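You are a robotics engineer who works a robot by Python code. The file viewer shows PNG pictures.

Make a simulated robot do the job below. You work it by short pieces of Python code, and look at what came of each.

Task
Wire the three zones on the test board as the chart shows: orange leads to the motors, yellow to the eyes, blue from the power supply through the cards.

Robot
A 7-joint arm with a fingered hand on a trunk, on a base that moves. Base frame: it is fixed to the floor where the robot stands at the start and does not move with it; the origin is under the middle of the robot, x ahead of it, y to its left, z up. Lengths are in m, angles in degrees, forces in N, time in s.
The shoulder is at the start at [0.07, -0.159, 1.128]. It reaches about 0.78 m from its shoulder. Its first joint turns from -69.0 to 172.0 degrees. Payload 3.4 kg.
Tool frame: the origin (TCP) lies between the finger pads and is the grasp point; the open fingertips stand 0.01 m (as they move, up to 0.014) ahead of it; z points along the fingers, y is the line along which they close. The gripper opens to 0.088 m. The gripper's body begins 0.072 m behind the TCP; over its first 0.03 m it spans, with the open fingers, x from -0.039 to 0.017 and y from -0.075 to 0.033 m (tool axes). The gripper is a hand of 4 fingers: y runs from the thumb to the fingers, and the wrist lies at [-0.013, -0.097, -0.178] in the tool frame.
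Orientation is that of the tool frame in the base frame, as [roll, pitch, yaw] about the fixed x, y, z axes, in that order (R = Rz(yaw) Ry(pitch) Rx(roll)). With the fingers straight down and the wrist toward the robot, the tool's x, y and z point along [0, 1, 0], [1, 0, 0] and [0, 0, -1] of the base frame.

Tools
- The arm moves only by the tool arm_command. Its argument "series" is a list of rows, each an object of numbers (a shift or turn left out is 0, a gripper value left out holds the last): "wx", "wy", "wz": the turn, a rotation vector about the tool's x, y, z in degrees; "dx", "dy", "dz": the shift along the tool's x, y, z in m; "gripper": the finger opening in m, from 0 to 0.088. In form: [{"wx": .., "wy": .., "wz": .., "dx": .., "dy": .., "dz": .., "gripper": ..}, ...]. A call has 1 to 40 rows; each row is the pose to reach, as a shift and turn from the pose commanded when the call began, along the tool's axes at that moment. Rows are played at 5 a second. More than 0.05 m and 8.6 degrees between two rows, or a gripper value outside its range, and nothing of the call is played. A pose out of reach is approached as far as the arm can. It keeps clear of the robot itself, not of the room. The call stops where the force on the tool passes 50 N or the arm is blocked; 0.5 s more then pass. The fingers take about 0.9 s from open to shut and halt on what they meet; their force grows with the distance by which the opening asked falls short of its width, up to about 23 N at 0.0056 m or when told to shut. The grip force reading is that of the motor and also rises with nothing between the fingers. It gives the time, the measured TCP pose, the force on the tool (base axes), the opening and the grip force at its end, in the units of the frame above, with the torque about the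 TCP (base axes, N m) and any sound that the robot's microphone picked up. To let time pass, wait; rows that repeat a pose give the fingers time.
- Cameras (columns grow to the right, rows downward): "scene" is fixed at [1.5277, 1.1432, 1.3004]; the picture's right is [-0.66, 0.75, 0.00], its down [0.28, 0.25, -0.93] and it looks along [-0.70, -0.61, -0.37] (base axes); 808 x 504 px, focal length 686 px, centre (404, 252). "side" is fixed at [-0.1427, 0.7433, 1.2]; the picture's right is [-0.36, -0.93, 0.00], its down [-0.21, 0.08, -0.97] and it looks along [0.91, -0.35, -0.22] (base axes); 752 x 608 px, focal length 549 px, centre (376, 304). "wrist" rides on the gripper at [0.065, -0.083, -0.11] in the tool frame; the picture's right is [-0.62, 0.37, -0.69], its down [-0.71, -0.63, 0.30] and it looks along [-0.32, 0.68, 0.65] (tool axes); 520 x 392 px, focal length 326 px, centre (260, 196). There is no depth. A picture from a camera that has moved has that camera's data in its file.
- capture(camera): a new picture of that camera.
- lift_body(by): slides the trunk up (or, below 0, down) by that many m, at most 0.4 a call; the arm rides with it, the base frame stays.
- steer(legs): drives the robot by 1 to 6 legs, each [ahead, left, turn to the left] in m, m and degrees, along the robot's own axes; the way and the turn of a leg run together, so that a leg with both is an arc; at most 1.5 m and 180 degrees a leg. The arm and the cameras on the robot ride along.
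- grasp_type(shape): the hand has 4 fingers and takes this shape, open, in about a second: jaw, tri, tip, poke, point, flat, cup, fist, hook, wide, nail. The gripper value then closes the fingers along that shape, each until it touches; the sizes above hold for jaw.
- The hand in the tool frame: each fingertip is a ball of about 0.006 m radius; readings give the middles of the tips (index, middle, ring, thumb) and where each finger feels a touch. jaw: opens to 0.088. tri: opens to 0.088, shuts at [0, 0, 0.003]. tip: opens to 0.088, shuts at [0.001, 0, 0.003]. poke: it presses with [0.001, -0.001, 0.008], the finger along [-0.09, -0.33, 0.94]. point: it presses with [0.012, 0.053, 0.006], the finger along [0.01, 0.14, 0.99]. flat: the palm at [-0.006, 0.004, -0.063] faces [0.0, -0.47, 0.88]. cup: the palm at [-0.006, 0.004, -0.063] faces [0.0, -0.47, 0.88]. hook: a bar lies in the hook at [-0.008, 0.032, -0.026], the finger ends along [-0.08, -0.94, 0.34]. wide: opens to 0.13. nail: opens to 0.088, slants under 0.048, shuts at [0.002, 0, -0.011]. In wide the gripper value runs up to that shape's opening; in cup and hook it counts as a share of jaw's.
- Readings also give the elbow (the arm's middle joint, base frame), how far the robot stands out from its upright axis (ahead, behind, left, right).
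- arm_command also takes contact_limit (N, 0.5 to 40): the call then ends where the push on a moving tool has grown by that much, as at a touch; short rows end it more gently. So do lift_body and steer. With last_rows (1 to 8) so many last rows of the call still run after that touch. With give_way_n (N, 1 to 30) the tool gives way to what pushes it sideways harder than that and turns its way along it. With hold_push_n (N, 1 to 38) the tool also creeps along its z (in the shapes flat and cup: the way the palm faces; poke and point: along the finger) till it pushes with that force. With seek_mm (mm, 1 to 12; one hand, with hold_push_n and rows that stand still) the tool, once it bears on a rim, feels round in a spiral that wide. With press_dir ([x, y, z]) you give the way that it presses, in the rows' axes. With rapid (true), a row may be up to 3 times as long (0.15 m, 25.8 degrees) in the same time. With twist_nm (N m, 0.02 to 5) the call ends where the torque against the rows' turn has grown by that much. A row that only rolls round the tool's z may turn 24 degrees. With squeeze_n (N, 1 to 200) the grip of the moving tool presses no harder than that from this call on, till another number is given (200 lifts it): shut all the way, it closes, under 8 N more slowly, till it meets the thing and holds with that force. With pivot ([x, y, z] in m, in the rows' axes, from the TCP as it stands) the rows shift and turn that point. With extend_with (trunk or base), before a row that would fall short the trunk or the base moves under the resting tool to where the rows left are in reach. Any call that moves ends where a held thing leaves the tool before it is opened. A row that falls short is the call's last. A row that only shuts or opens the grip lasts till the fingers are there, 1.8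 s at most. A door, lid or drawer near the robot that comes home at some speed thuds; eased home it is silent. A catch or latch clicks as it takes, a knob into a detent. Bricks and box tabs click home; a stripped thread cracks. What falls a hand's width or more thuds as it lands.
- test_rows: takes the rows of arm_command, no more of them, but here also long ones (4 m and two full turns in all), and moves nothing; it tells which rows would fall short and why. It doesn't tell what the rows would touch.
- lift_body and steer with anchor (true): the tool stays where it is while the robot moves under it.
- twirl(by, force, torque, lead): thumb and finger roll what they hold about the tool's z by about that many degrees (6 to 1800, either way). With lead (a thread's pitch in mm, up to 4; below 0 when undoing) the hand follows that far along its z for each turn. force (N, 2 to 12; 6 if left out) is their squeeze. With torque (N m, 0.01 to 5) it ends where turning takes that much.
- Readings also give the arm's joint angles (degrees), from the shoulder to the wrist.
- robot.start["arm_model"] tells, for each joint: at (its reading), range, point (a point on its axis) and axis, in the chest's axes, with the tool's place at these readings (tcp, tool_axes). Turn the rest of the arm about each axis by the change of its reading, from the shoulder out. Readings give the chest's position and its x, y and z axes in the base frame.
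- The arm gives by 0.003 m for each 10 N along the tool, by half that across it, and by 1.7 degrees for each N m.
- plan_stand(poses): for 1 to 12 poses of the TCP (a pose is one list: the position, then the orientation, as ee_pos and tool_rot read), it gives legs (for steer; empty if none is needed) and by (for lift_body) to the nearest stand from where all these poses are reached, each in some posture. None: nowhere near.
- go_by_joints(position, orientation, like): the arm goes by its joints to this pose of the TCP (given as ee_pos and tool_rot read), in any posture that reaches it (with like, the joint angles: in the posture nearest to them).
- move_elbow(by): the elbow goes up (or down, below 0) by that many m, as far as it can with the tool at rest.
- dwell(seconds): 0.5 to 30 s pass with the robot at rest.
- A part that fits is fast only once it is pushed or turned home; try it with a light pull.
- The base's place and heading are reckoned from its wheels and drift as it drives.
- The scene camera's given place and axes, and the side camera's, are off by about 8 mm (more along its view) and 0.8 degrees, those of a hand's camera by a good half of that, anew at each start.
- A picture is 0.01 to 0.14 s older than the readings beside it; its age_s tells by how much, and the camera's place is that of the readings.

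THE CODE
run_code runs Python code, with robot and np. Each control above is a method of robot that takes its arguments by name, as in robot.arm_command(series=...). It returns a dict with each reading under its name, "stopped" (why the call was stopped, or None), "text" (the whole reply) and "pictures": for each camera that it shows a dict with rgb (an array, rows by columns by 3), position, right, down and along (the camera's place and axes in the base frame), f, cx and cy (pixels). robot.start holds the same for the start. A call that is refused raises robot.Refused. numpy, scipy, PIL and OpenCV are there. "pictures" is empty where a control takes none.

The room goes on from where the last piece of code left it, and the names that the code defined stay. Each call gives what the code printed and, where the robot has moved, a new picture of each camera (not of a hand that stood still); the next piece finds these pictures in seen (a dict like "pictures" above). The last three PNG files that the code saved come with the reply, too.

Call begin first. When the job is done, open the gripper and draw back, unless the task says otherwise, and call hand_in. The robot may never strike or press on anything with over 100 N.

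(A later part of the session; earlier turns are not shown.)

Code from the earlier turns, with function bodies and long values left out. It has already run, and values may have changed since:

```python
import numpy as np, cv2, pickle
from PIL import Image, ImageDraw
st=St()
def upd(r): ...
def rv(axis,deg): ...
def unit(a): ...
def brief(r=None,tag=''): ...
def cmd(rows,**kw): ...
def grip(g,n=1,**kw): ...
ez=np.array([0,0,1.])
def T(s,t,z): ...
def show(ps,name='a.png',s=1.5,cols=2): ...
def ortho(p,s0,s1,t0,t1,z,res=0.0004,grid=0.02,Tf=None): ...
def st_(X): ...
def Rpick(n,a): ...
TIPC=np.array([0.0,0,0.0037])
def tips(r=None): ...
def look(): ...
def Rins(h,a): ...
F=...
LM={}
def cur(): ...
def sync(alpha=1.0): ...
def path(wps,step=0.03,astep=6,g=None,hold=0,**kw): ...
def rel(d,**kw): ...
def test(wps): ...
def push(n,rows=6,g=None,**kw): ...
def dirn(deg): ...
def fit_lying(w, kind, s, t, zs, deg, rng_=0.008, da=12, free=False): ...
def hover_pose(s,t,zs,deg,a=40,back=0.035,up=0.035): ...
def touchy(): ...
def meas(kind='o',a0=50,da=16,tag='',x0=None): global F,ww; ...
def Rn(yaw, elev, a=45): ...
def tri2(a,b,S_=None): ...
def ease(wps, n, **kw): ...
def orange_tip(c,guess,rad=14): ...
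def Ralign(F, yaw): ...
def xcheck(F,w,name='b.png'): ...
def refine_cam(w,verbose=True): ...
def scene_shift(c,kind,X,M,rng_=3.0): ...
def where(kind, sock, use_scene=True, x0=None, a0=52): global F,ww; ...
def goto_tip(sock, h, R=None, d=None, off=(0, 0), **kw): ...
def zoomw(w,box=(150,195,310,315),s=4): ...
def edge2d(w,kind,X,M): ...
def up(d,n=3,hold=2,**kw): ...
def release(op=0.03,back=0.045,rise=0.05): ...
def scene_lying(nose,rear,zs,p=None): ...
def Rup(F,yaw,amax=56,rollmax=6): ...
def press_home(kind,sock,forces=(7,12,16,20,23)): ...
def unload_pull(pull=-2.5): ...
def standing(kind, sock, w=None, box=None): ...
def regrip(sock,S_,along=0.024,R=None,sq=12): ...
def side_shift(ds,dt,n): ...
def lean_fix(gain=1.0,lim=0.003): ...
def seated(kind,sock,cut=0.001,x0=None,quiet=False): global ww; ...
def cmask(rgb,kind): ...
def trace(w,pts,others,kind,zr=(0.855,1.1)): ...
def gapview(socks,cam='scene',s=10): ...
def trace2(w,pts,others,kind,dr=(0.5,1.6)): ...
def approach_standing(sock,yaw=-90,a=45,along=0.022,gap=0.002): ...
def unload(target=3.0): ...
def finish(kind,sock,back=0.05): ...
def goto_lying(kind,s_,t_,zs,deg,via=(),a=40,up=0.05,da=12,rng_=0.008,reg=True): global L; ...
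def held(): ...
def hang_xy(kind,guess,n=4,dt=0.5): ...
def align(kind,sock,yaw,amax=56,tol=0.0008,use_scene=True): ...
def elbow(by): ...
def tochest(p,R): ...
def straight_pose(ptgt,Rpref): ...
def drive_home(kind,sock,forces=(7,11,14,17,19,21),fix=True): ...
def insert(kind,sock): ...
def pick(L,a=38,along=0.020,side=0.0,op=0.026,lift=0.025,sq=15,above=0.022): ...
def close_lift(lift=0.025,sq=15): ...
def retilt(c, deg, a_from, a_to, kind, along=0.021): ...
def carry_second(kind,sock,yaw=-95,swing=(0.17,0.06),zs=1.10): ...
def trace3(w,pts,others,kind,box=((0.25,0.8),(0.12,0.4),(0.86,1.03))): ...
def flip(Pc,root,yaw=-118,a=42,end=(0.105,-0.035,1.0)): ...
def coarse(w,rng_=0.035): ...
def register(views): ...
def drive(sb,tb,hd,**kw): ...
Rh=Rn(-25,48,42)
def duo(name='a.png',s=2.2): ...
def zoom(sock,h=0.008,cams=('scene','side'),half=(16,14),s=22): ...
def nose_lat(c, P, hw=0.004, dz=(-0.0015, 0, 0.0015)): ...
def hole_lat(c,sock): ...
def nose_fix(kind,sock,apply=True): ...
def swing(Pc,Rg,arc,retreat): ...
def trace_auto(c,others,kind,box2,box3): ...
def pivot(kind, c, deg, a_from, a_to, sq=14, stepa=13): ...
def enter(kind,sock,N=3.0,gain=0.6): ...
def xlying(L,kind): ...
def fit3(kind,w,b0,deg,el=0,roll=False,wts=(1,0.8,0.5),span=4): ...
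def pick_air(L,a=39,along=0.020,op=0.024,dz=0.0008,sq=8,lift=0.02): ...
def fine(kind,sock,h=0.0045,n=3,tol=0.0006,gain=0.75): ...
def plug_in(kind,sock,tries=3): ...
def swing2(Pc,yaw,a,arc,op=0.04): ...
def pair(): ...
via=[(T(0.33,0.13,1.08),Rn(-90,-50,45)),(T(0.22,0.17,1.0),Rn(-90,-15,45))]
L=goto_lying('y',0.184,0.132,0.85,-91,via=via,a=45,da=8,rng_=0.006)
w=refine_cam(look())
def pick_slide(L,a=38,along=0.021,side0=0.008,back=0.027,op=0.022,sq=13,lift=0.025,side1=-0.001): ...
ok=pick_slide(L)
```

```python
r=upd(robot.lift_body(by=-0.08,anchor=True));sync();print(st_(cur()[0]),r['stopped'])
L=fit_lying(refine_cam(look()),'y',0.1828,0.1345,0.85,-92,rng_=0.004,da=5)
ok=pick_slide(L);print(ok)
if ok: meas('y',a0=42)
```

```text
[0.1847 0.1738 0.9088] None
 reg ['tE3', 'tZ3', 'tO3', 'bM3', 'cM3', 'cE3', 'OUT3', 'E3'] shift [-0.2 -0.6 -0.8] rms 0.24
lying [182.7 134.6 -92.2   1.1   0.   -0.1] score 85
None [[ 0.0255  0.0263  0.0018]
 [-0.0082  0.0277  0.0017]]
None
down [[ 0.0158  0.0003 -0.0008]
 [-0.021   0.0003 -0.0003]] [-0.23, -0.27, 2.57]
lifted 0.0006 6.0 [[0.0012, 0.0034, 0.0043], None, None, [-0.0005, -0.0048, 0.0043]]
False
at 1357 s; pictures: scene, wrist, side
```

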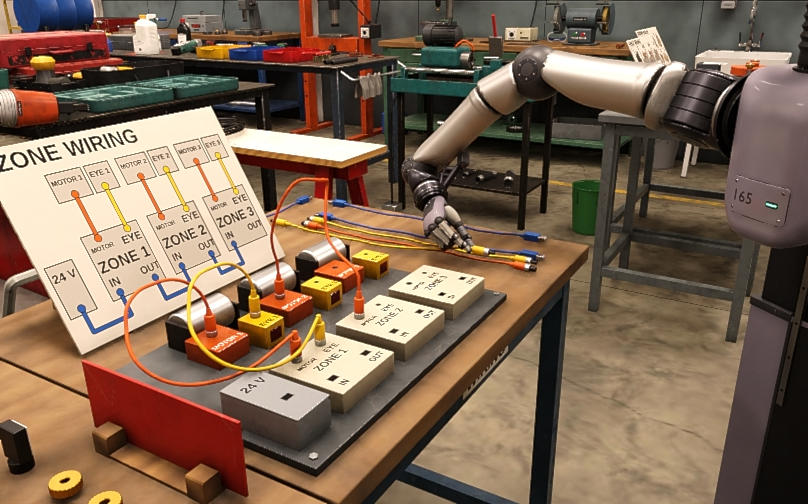

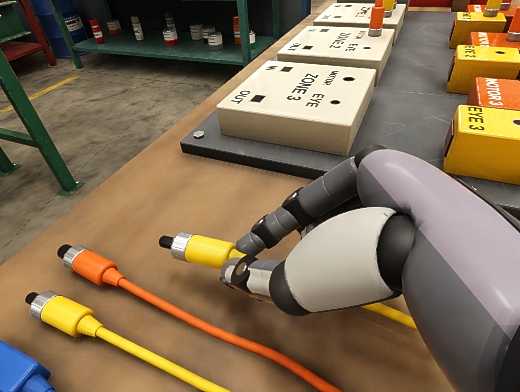

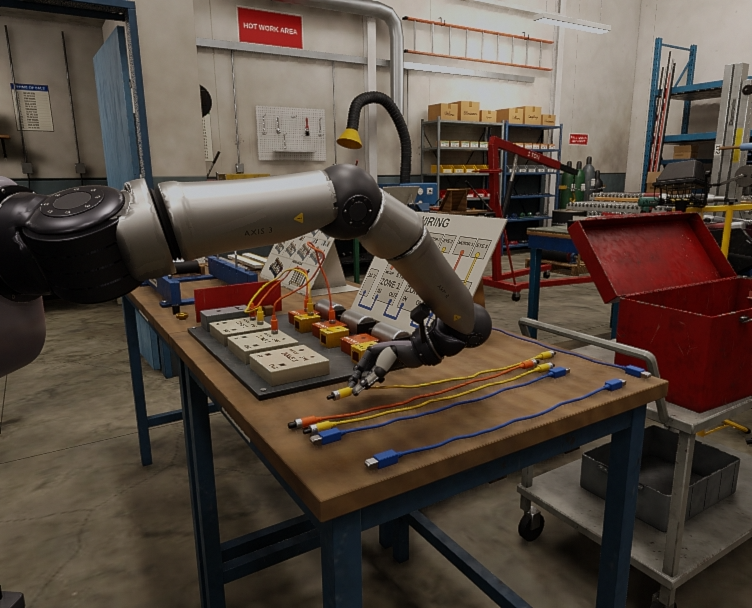

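```python
p,R=cur();c=T(0.213,0.125,0.857);path([(c-R@TIPC+0.02*ez,R),(c-R@TIPC+0.003*ez,R)],step=0.006,hold=1);r=cmd([{'gripper':0.026}]*4);sync()
hp=hover_pose(0.213,0.105,0.85,-92,a=40,up=0.04,back=0.035);p,R=cur();path([(p+0.025*ez,R),hp],step=0.01,hold=3)
w=refine_cam(look());L=fit_lying(w,'y',0.213,0.106,0.85,-92,rng_=0.01,da=14);show([L['im']],s=1)
```

```text
reg ['tM3', 'tE3', 'tZ3', 'tI3', 'tO3', 'bM3', 'cM3', 'cE3', 'IN3', 'OUT3'] shift [ 0.1 -0.3 -0.8] rms 0.22
lying [213.4 104.2 -93.1   1.3   0.    0.1] score 89
at 1363 s; pictures: scene, wrist, side, a.png
```

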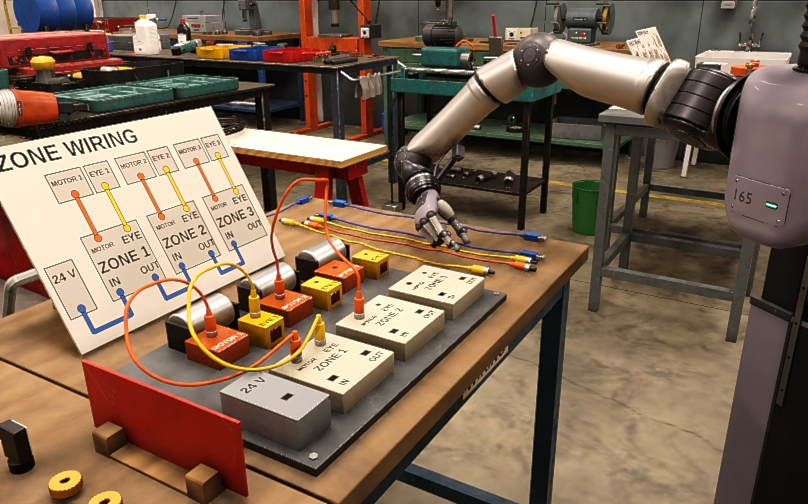

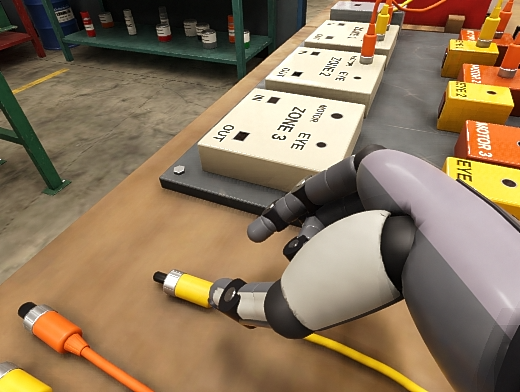

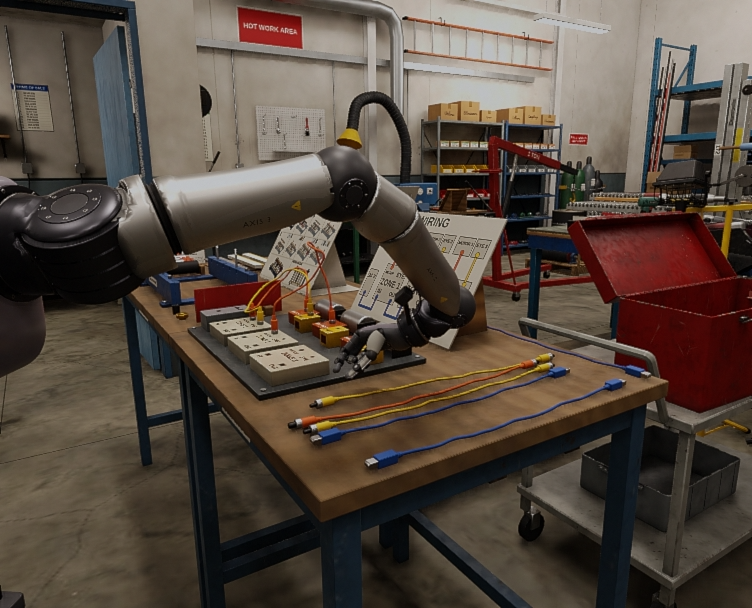

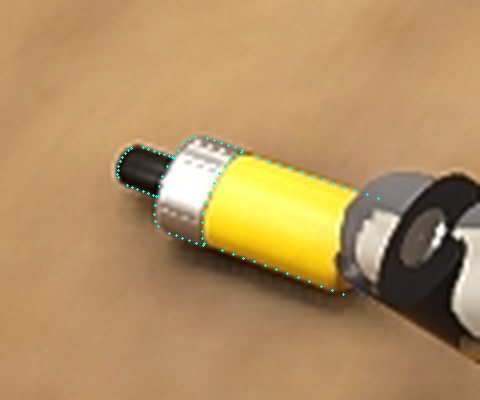

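```python
ok=pick(L,a=36,along=0.0215,sq=14);print(ok)
if ok:
    meas('y',a0=42);a=F['x'][0]
    if abs(F['x'][1])<9 and abs(F['x'][4])<2.6:
        r=upd(robot.lift_body(by=0.08));sync()
        wps=[(T(0.215,0.12,1.03),Rn(-88,5,a)),(T(0.235,0.14,1.18),Rn(-55,25,a)),(T(0.25,0.15,1.32),Rh),(T(0.25,0.10,1.385),Rh)]
        tx=test(wps);print(tx)
        if tx=='ok': r=ease(wps,36,hold=12);brief();print(held());duo()
```

```text
down [-0.0003 -0.    ] [-0.11, -0.03, 1.36] [False, False, True, True]
lifted 0.0046 6.6 [[0.0009, 0.0057, 0.004], None, None, [-0.0004, -0.0082, 0.0035]]
True
 [45.4  3.5 -0.1 19.4 -0.7 -0.8] 100 tip [0.2097 0.0793 0.8865] n s,t,z [-0.116 -0.98   0.164]
ok
 p [0.6904, 0.5658, 1.3867] [-2.6, -84.1, -138.8] F [-0.2, -0.1, -0.1] w 0.0038 6.1 q [169, -3, -71, 122, 101, -103, -29]  {'mean force': [0.01, -0.23, -0.4], 'touch': [[0.0008, 0.0061, 0.0039], None, None, [0.0013, -0.0081, 0.0021]]}
True
at 1385 s; pictures: scene, wrist, side, a.png
```

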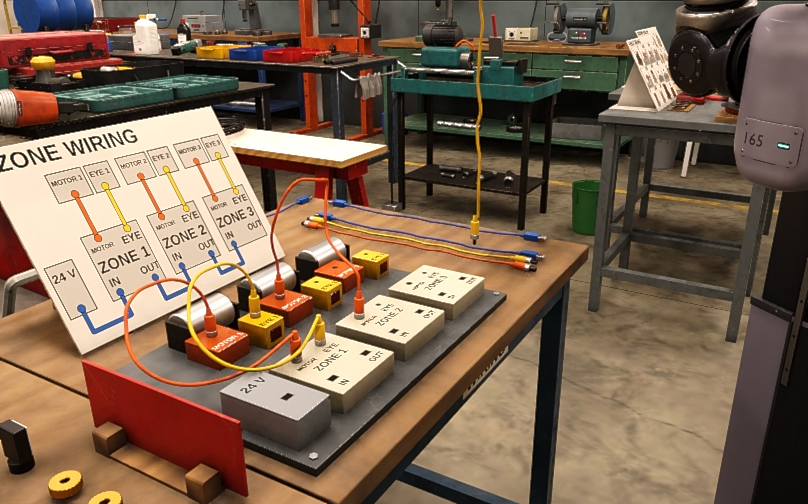

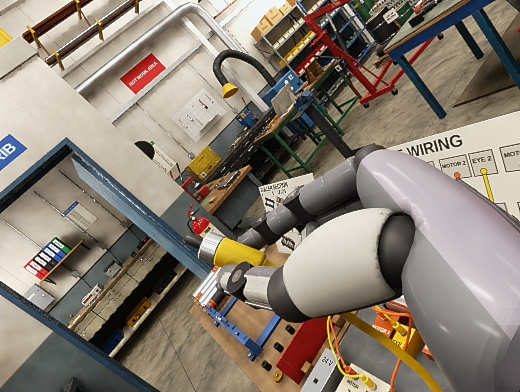

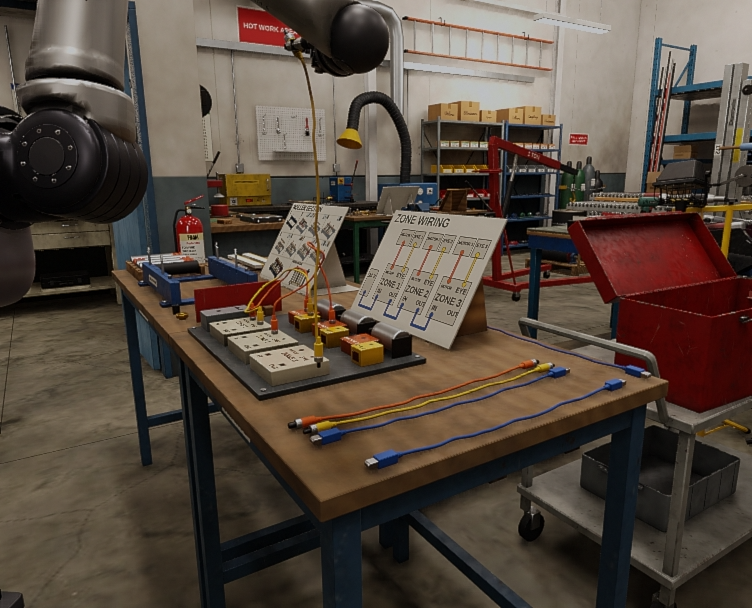

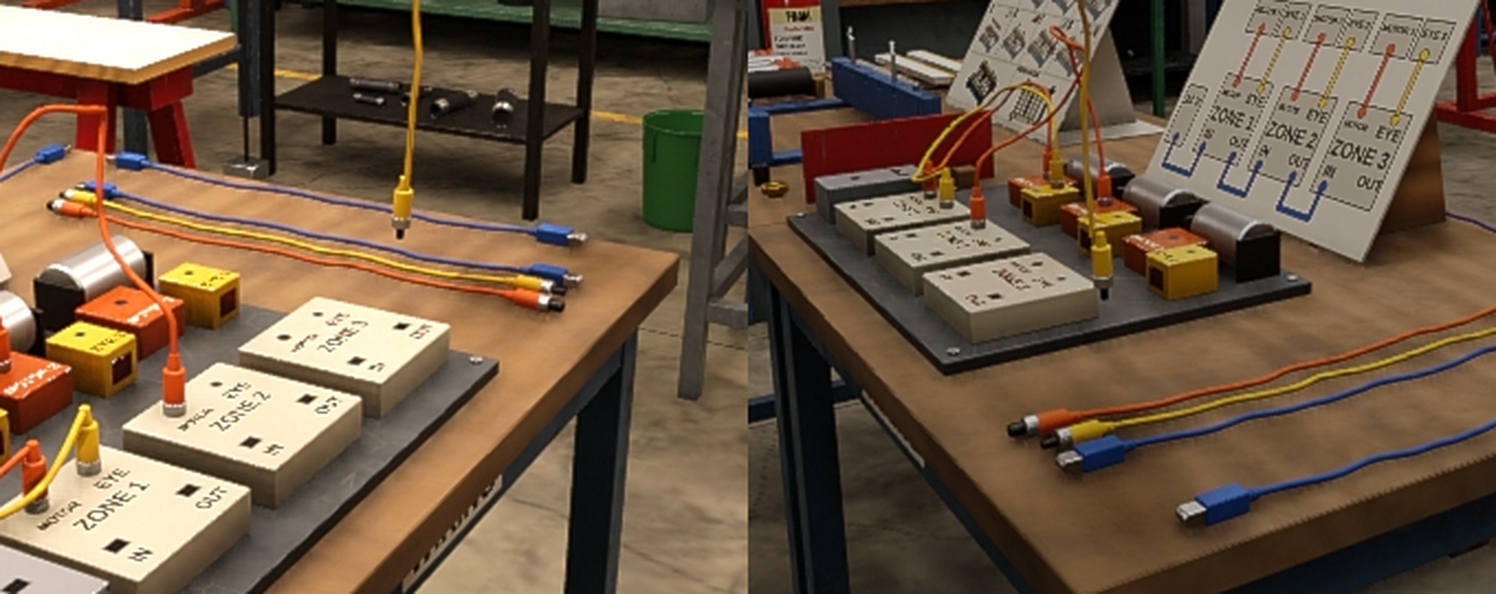

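```python
meas('y',x0=F['x'],a0=F['x'][0]);a=F['x'][0]
ps=np.array([0.232,0.04]);zt=1.324;Rq=Rn(-28,42,a)
w1=[(T(ps[0],ps[1],1.375),Rh),(T(ps[0],ps[1],zt+0.008),Rh)]
w2=[(T(ps[0]+0.003,ps[1]+0.012,zt-0.004),Rh),(T(ps[0]+0.02,ps[1]+0.10,zt-0.02),Rh),(T(ps[0]+0.045,ps[1]+0.20,zt-0.075),Rq)]
tx=test(w1+w2);print(tx)
if tx=='ok':
    ease(w1,16,hold=14);duo('b.png');ease(w2,24,hold=3);duo();print(held())
```

```text
[47.7  0.1 -0.8 20.2 -1.3 -0.3] 81 tip [0.2715 0.0894 1.4109] n s,t,z [ 0.54  -0.249  0.804]
ok
True
at 1401 s; pictures: scene, wrist, side, b.png, a.png
```

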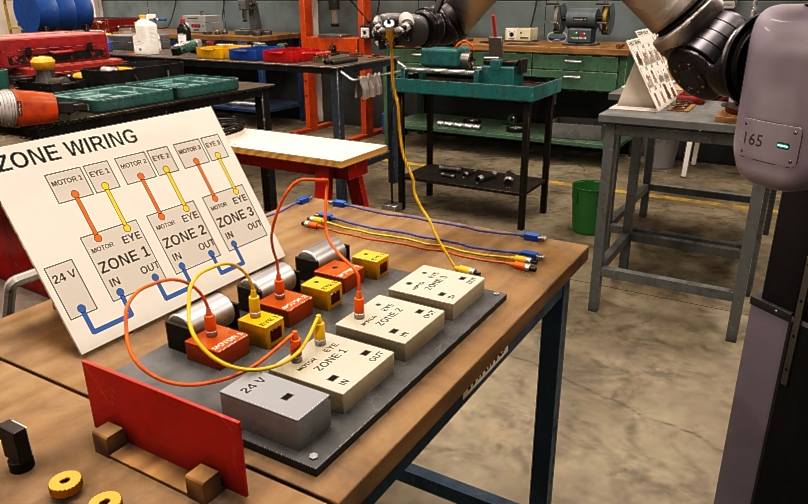

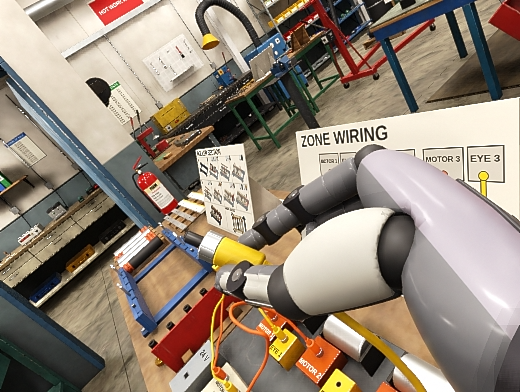

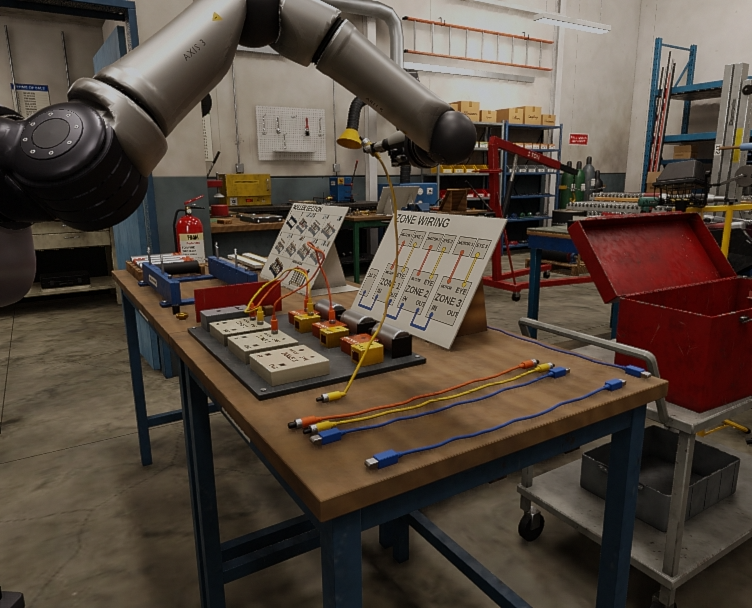

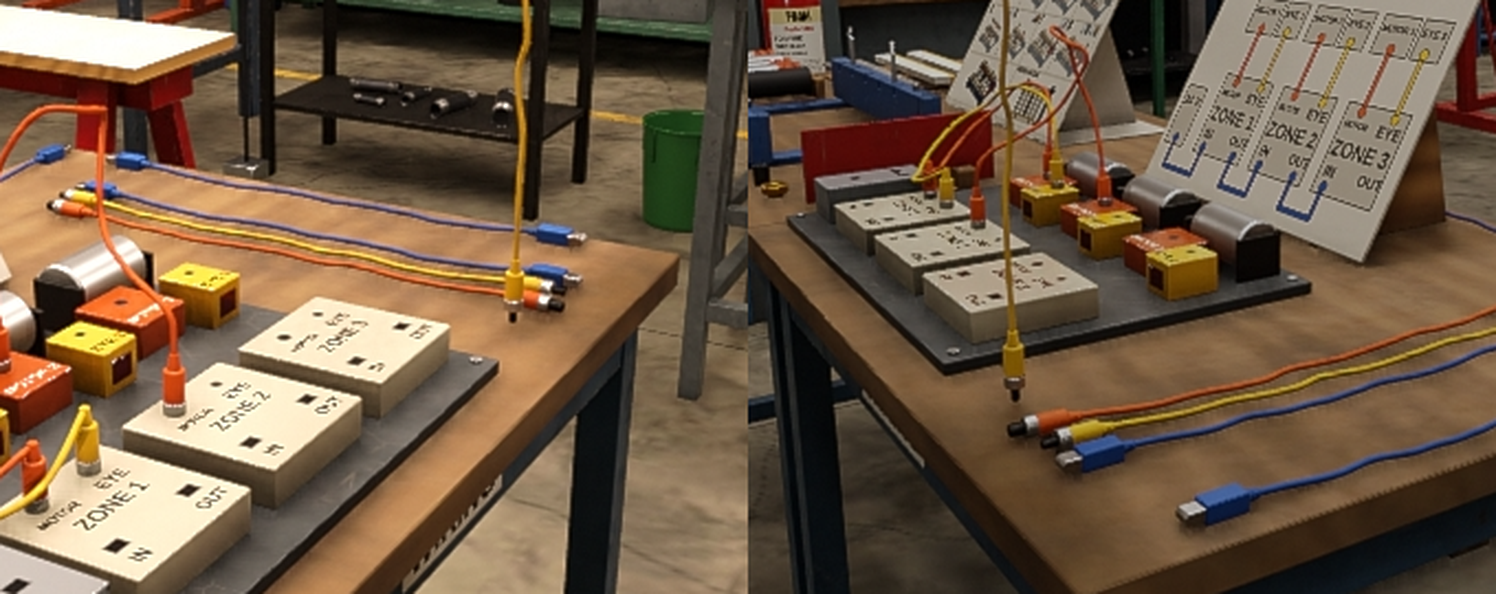

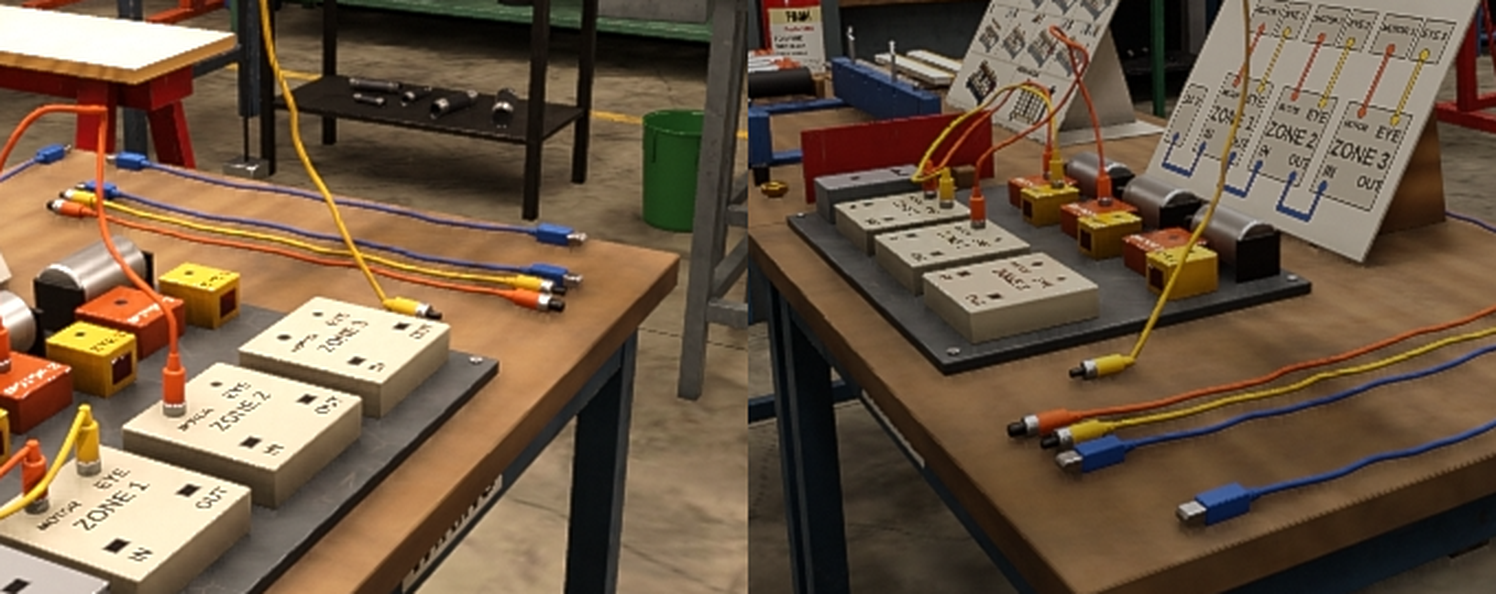

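```python
w2=[(T(0.33,0.24,1.17),Rn(-35,25,a)),(T(0.37,0.245,1.10),Rn(-46,-2,a)),(T(0.39,0.25,1.04),Rn(-62,-35,a)),(T(0.40,0.255,1.0),Rn(-75,-60,a))]
tx=test(w2);print(tx)
if tx=='ok':
    r=ease(w2,32,hold=2);print(held());elbow(0.25);sync()
    meas('y',x0=F['x'],a0=F['x'][0]);a=F['x'][0];Ri=Rup(F,-92)
    w3=[(T(0.42,0.26,0.965),Rn(-88,-85,a)),(T(*LM['E2'])+0.022*ez-Ri@F['tip'],Ri)]
    tx=test(w3+[(T(*LM['E2'])-0.012*ez-Ri@F['tip'],Ri)]);print(tx)
    if tx=='ok':
        r=ease(w3,18,hold=3);brief();where('y','E2',x0=F['x'],a0=F['x'][0]);show([st.im],s=1)
```

```text
ok
True
elbow [0.6726, 0.6858, 1.3694] [128, 8, -27, 89, 92, -27, -128] 
 [59.9 -0.5  0.  19.8 -1.6 -0.5] 80 tip [0.4057 0.2377 0.9741] n s,t,z [ 0.18  -0.647 -0.741]
ok
 p [0.9358, 0.4591, 0.9504] [-178.9, 55.9, 106.3] F [0.0, 0.4, -0.9] w 0.0034 6.2 q [106, 50, 35, 91, 2, 36, -123]  {'mean force': [-0.55, -0.09, 0.07], 'touch': [[0.0007, 0.0056, 0.0041], None, None, [0.0002, -0.008, 0.0035]]}
 reg ['bM2', 'bE2', 'bM1', 'bE1', 'M3', 'E2'] shift [-1.5 -1.5  0.8] rms 0.28
 scene shift [-1.5  1.1] q 1.06
 fit [61.2  4.3 -0.7 19.9 -1.9 -0.5] 121 | tip-socket mm [-4.1 -0.2 22.1] -> [-3.4  1.  21.6] | lean s,t [-5.  -5.2] | cam z 0.96
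at 1415 s; pictures: scene, wrist, side, a.png
```

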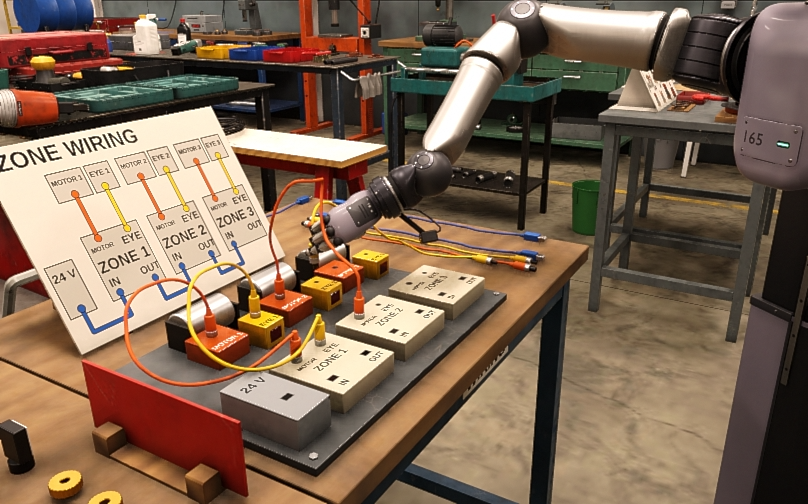

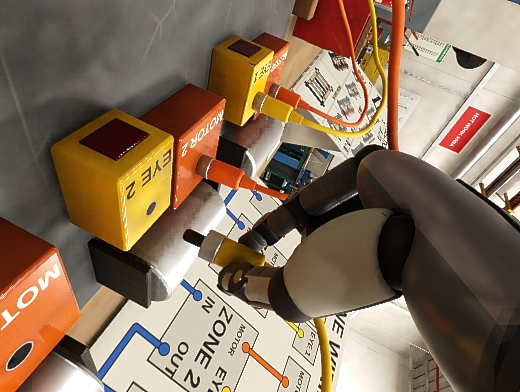

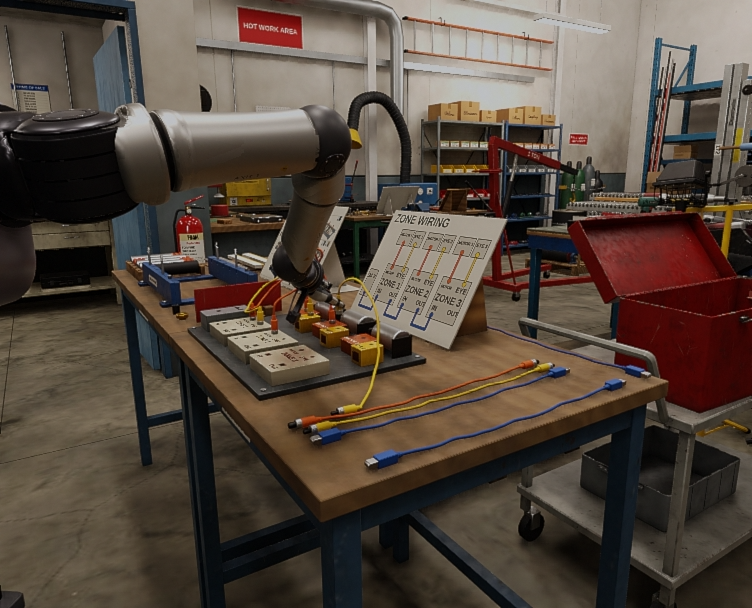

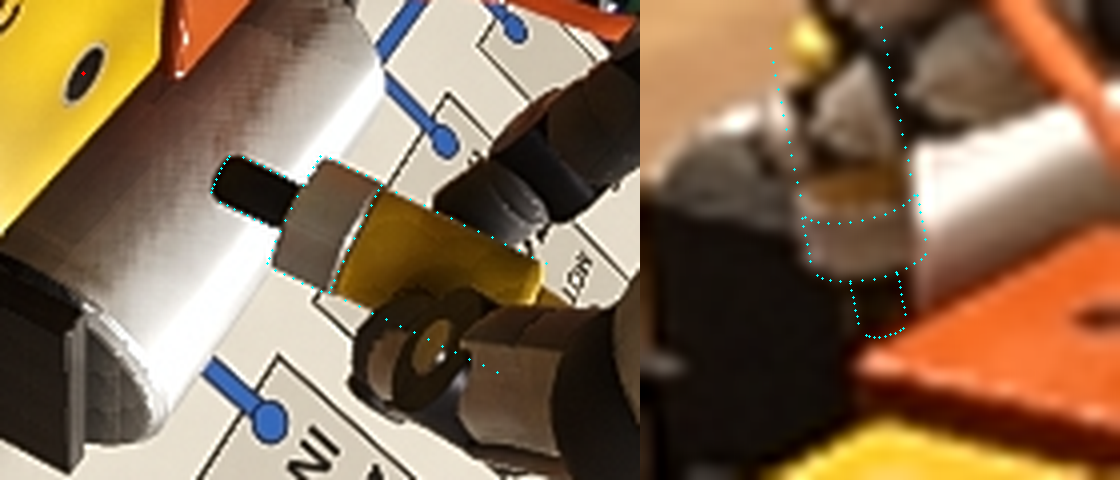

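```python
R=Rup(F,-92);print(test([(T(*LM['E2'])+0.009*ez-R@F['tip'],R),(T(*LM['E2'])-0.012*ez-R@F['tip'],R)]))
goto_tip('E2',0.012,R);where('y','E2',x0=F['x'],a0=F['x'][0])
print(plug_in('y','E2'))
```

```text
ok
 reg ['bM2', 'bE2', 'bE1', 'E2'] shift [ 0.5 -0.4  0.1] rms 0.37
 scene shift [-0.2  0.2] q 1.12
 fit [60.6  4.  -0.2 19.9 -2.2 -0.2] 112 | tip-socket mm [ 0.9  0.4 12.1] -> [ 1.   0.5 12. ] | lean s,t [ 0.4 -4.4] | cam z 0.942
 reg ['bM2', 'bE2', 'bE1', 'E2'] shift [ 0.7 -0.9  0.1] rms 0.33
 scene shift [-1.1  0. ] q 1.08
 fit [60.2  3.6  0.  19.8 -1.5 -0.7] 107 | tip-socket mm [-0.9 -0.5  8.5] -> [-0.4  0.3  8.4] | lean s,t [ 0.8 -4. ] | cam z 0.938
   nose [-0.2  0.6]  scene -4.2 (w 0.9 q -4 BAD) side 0.7 (w 5.5 q 43) wrist 0.5
 reg ['bM2', 'bE2', 'bE1', 'E2'] shift [ 0.8 -0.1  0.1] rms 0.34
 scene shift [-1.5 -0.2] q 1.17
 fit [61.4  4.5 -0.7 19.9 -2.  -0.4] 101 | tip-socket mm [-0.3 -1.8  3.9] -> [ 0.5 -0.7  3.7] | lean s,t [-0.2 -5.1] | cam z 0.934
   nose [ 0.6 -0.7]  scene 0.1 (w 4.9 q 39) side -1.0 (w 5.9 q 56) wrist -0.8
 reg ['bM2', 'bE2', 'bE1', 'E2'] shift [ 0.1  0.4 -0.3] rms 0.31
 scene shift [-1.5 -0.2] q 1.21
 fit [61.9  4.5 -0.2 19.9 -1.7 -0.6] 104 | tip-socket mm [-0.7 -1.8  4.7] -> [ 0.  -0.7  4.5] | lean s,t [-0.2 -5.7] | cam z 0.935
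   nose [ 0.3 -0.2]  scene 0.6 (w 3.9 q 3 BAD) side -0.2 (w 5.4 q 49) wrist -0.4
entry [0.39, 0.06, 1.66]  sank 5.3
   fit [60.1  4.8 -1.  19.3 -2.2  0.6] 63 | gap 7.7 off [-0.1  0. ] | lean [-0.5 -3.8]
6 N shift [-0.2 -1.5] F [0.3 0.3 4.5]  
no landmarks
   fit [56.6  2.  -0.2 18.7 -1.5 -0.2] 61 | gap 5.3 off [-0.   0.1] | lean [ 2.5 -0.3]
9 N shift [ 0.9 -0.1] F [0.7 0.1 7.6]  
no landmarks
   fit [55.5  4.2 -0.1 17.7 -1.4 -0.2] 50 | gap 5.2 off [0.2 0.1] | lean [0.4 1.1]
12 N shift [0.1 0.4] F [ 0.7  0.4 11. ]  
no landmarks
   fit [58.6  3.7 -0.8 18.1 -1.5 -0. ] 55 | gap 1.6 off [0. 0.] | lean [ 0.9 -2. ]
14.5 N shift [ 0.3 -0.6] F [ 0.7  1.1 12.9] snap 
no landmarks
   fit [58.7  6.6 -0.7 17.5 -2.6  0.7] 57 | gap -0.1 off [-0.1  0.1] | lean [-2.  -1.8]
 standing E2 lean [3.7 4. ] gap mm 1.0 [-0.  -0.2] 55
True
at 1441 s; pictures: scene, wrist, side, a.png
```

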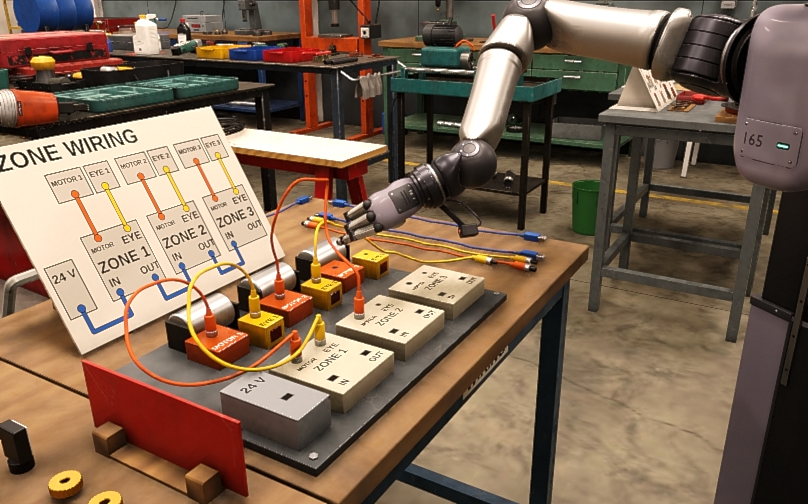

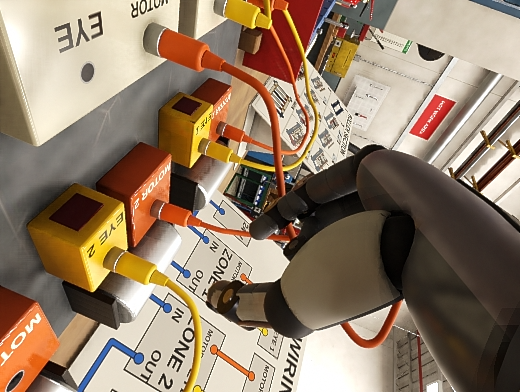

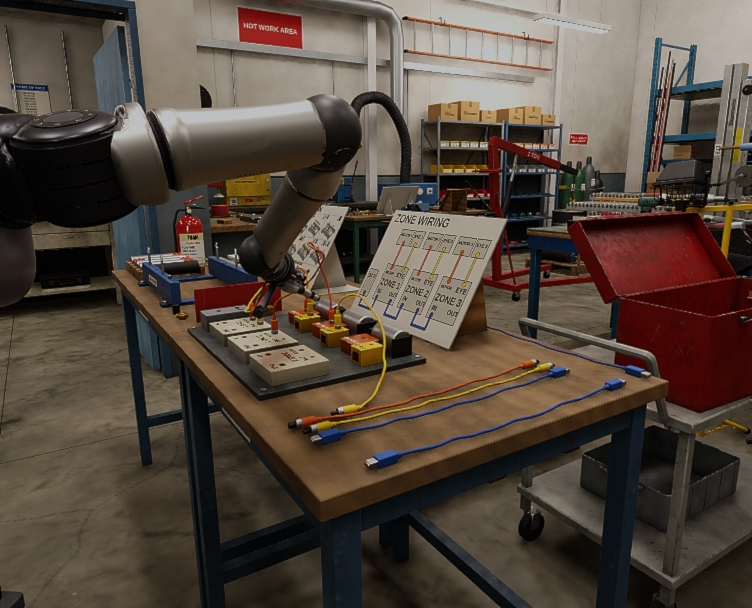

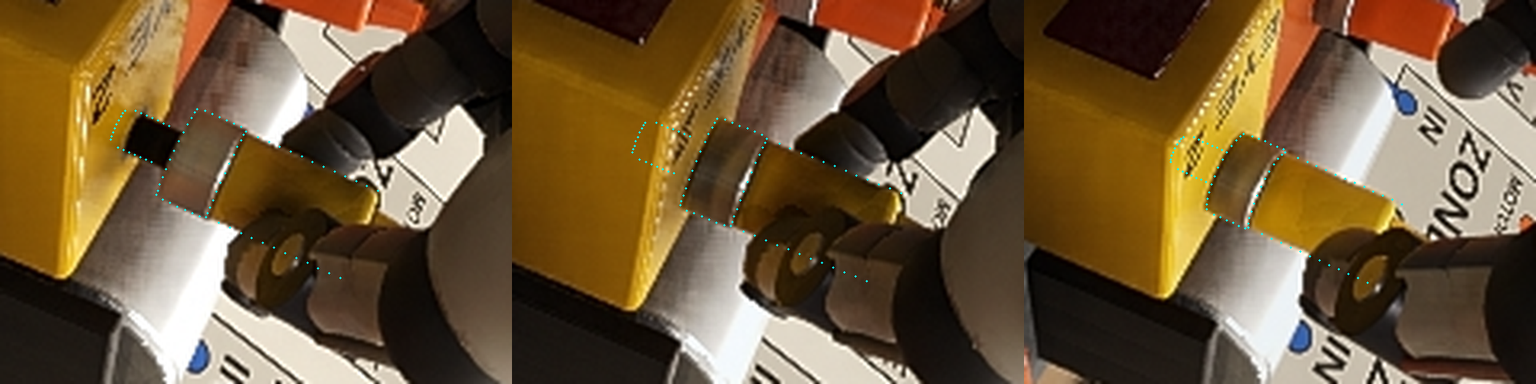

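```python
p,R=cur();wps=[(T(0.41,0.15,1.04),Rins(dirn(-92),45)),(T(0.33,0.15,1.07),Rn(-92,-50,45))];print(test(wps));path(wps);elbow(0.25);sync()
wps=[(T(0.22,0.13,1.02),Rpick(dirn(-95),75)),hover_pose(0.18,0.125,0.85,-97,a=70,up=0.055,back=0.03)];tx=test(wps);print(tx)
if tx=='ok':
    path(wps,hold=3);brief();w=refine_cam(look());Image.fromarray(ortho(w,0.12,0.25,0.07,0.2,0.8545,res=0.00016,grid=0.01)).save('a.png')
```

```text
ok
elbow [0.5783, 0.7015, 1.4507] [154, 13, -33, 109, 61, -43, -122] 
ok
 p [0.6395, 0.493, 0.9144] [-180.0, -20.2, 110.7] F [-0.1, 0.1, -0.7] w 0.0277 0.0 q [126, 44, -34, 83, 46, -67, -123]  {'mean force': [0.1, -0.12, -0.17]}
 reg ['tM3', 'tE3', 'tZ3', 'tO3', 'cM3', 'cE3', 'OUT3'] shift [ 0.1 -0.3  0.3] rms 0.19
at 1448 s; pictures: scene, wrist, side, a.png
```

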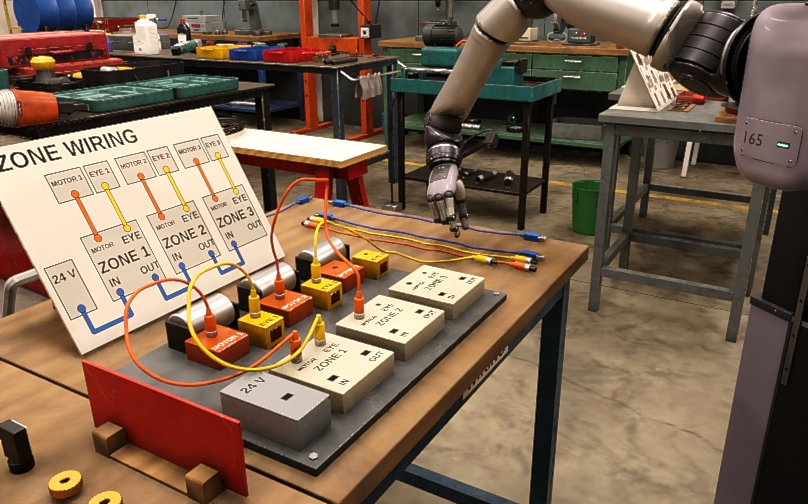

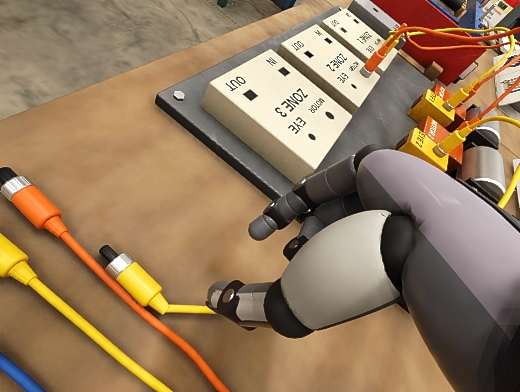

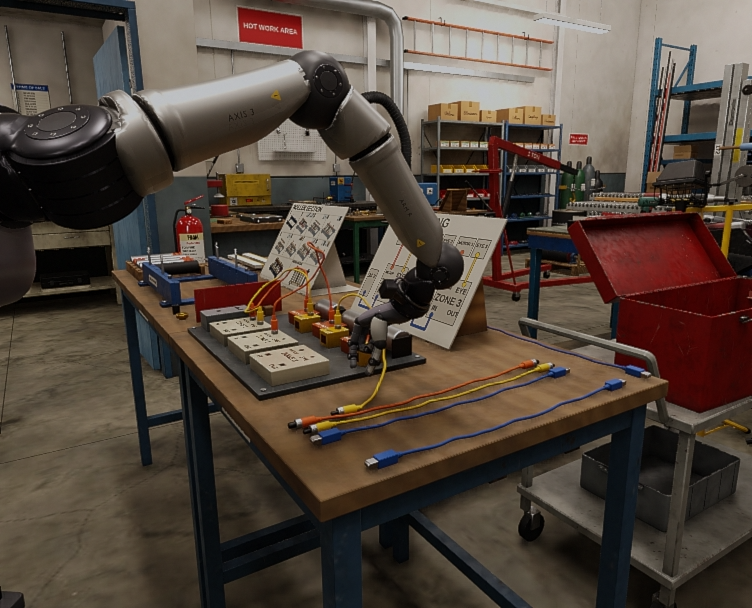

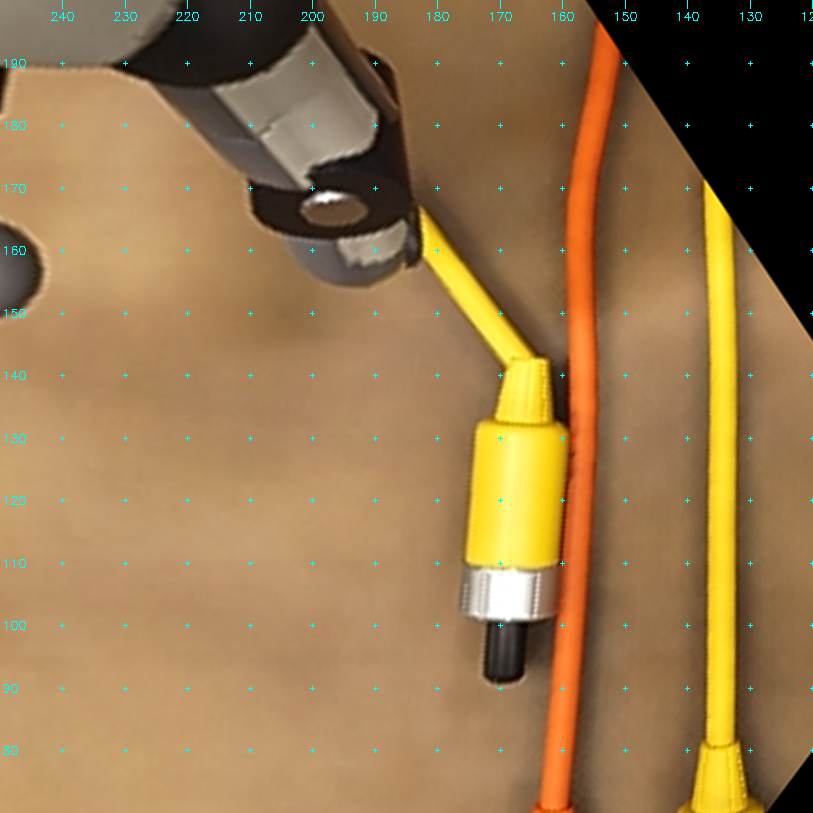

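```python
L=fit_lying(w,'y',0.167,0.118,0.85,-86,rng_=0.004,da=5);n=unit(L['n']*[1,1,0]);R0=Rpick(n,72)
R=rv(n,8)@R0
if R[2,1]>0: R=rv(n,-8)@R0
print('y up comp',R[2,1]);c=L['X']-0.0215*L['n']+0.0008*ez
tx=test([(c-R@TIPC+0.02*ez,R),(c-R@TIPC,R)]);print(tx)
grip(0.020);path([(c-R@TIPC+0.022*ez,R)],step=0.012,hold=1);r=path([(c-R@TIPC+0.002*ez,R)],step=0.004,contact_limit=3,hold=2);print(r['stopped'],np.round(tips()[[0,3]]-st_(c),4))
r=push(2,7);print(np.round(tips()[[0,3]]-st_(c),4),r.get('touch'));im=look()['rgb']
if tips()[[0,3],2].mean()-st_(c)[2]<0.0025:
    r=cmd([{'gripper':0.0}]*4,squeeze_n=5);r=cmd([{'gripper':0.0}]*2,squeeze_n=8);r=rel([0,0,0.02],step=0.005,hold=2);print('lifted',r['gripper_width'],r['gripper_force'],r.get('touch'),held());meas('y',a0=72)
show([im,look()],s=1.3)
```

```text
lying [165.8 118.6 -84.8   1.6   0.1   0. ] score 84
y up comp -0.13917310096006547
ok
None [[ 0.0158 -0.0004 -0.    ]
 [-0.0165 -0.0025  0.0062]]
[[ 0.0163  0.0011 -0.0018]
 [-0.0153 -0.0015  0.0052]] [[-0.0041, 0.0161, 0.0106], None, None, None]
lifted 0.0069 3.4 [[-0.0002, 0.0042, 0.0046], None, None, [0.0005, -0.0104, 0.0041]] True
 [77.5  6.   1.1 19.9 -2.8 -3.4] 91 tip [0.1615 0.0939 0.8789] n s,t,z [-0.    -0.994  0.108]
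at 1458 s; pictures: scene, wrist, side, a.png
```

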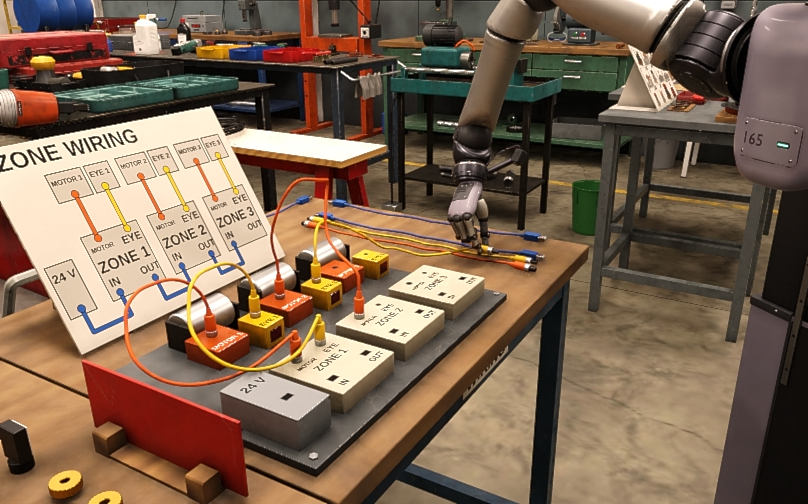

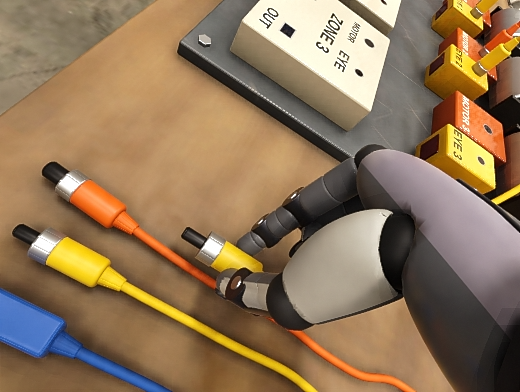

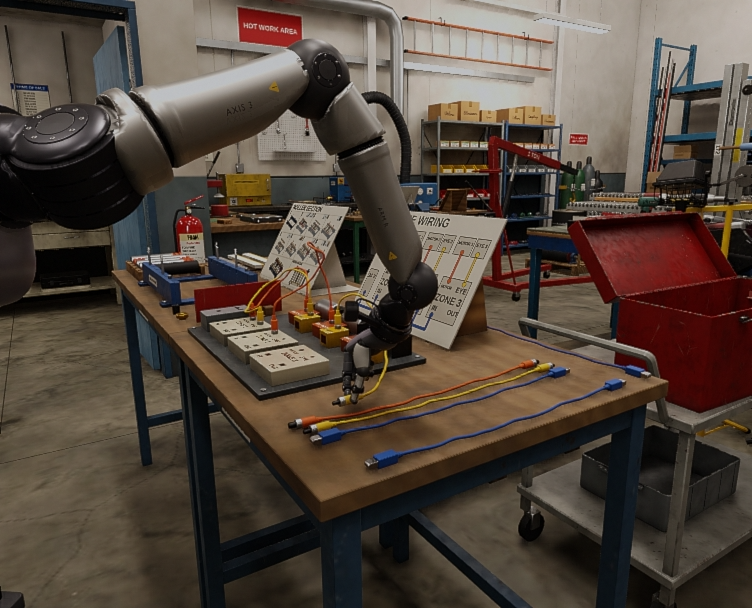

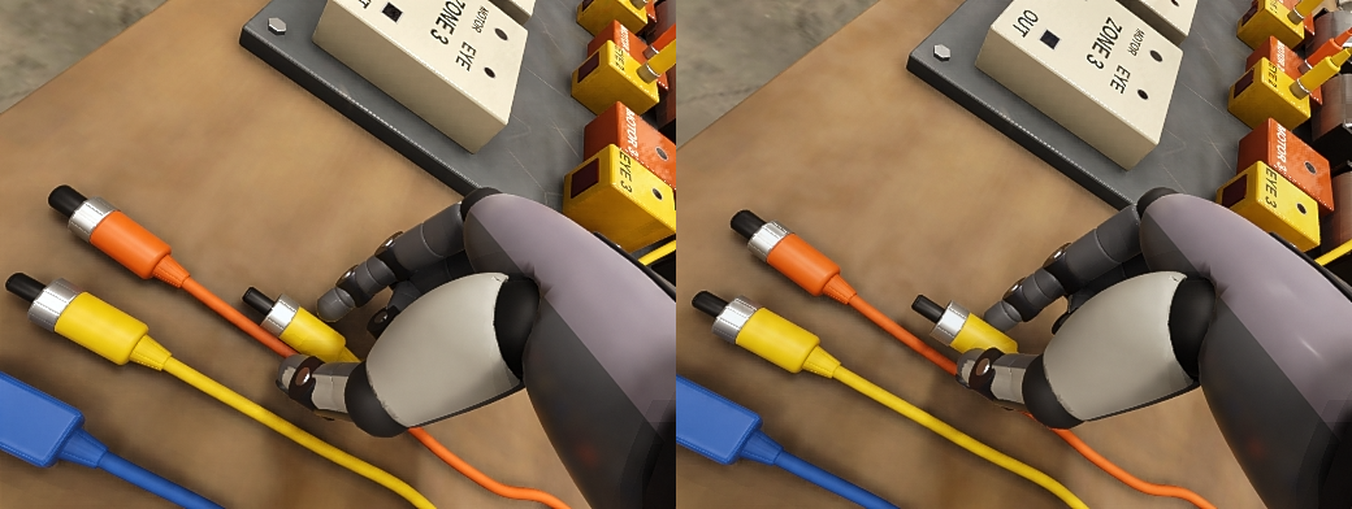

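```python
c=T(0.226,0.095,0.857);R=Rpick(dirn(-95),72);R2_=Rpick(dirn(-95),38)
tx=test([(c-R@TIPC+0.02*ez,R),(c-R@TIPC,R),(c-R2_@TIPC,R2_)]);print(tx)
if tx=='ok':
    ease([(c-R@TIPC+0.02*ez,R)],12);L=retilt(c,-95,72,38,'y');show([L['im']],s=1);print(st_(L['X']),tips()[[0,3]])
```

```text
ok
laid [0.0012 0.0025] [0.14, -0.09, 1.51]
 reg ['tM3', 'tE3', 'tZ3', 'tI3', 'tO3', 'cM3', 'cE3', 'IN3', 'OUT3'] shift [ 0.1 -0.3  0.1] rms 0.24
lying [ 225.2   89.5 -101.     1.4   -0.    -0.3] score 78
[0.2222 0.0738 0.8574] [[0.2416 0.0946 0.8605]
 [0.2087 0.0981 0.8606]]
at 1468 s; pictures: scene, wrist, side, a.png
```

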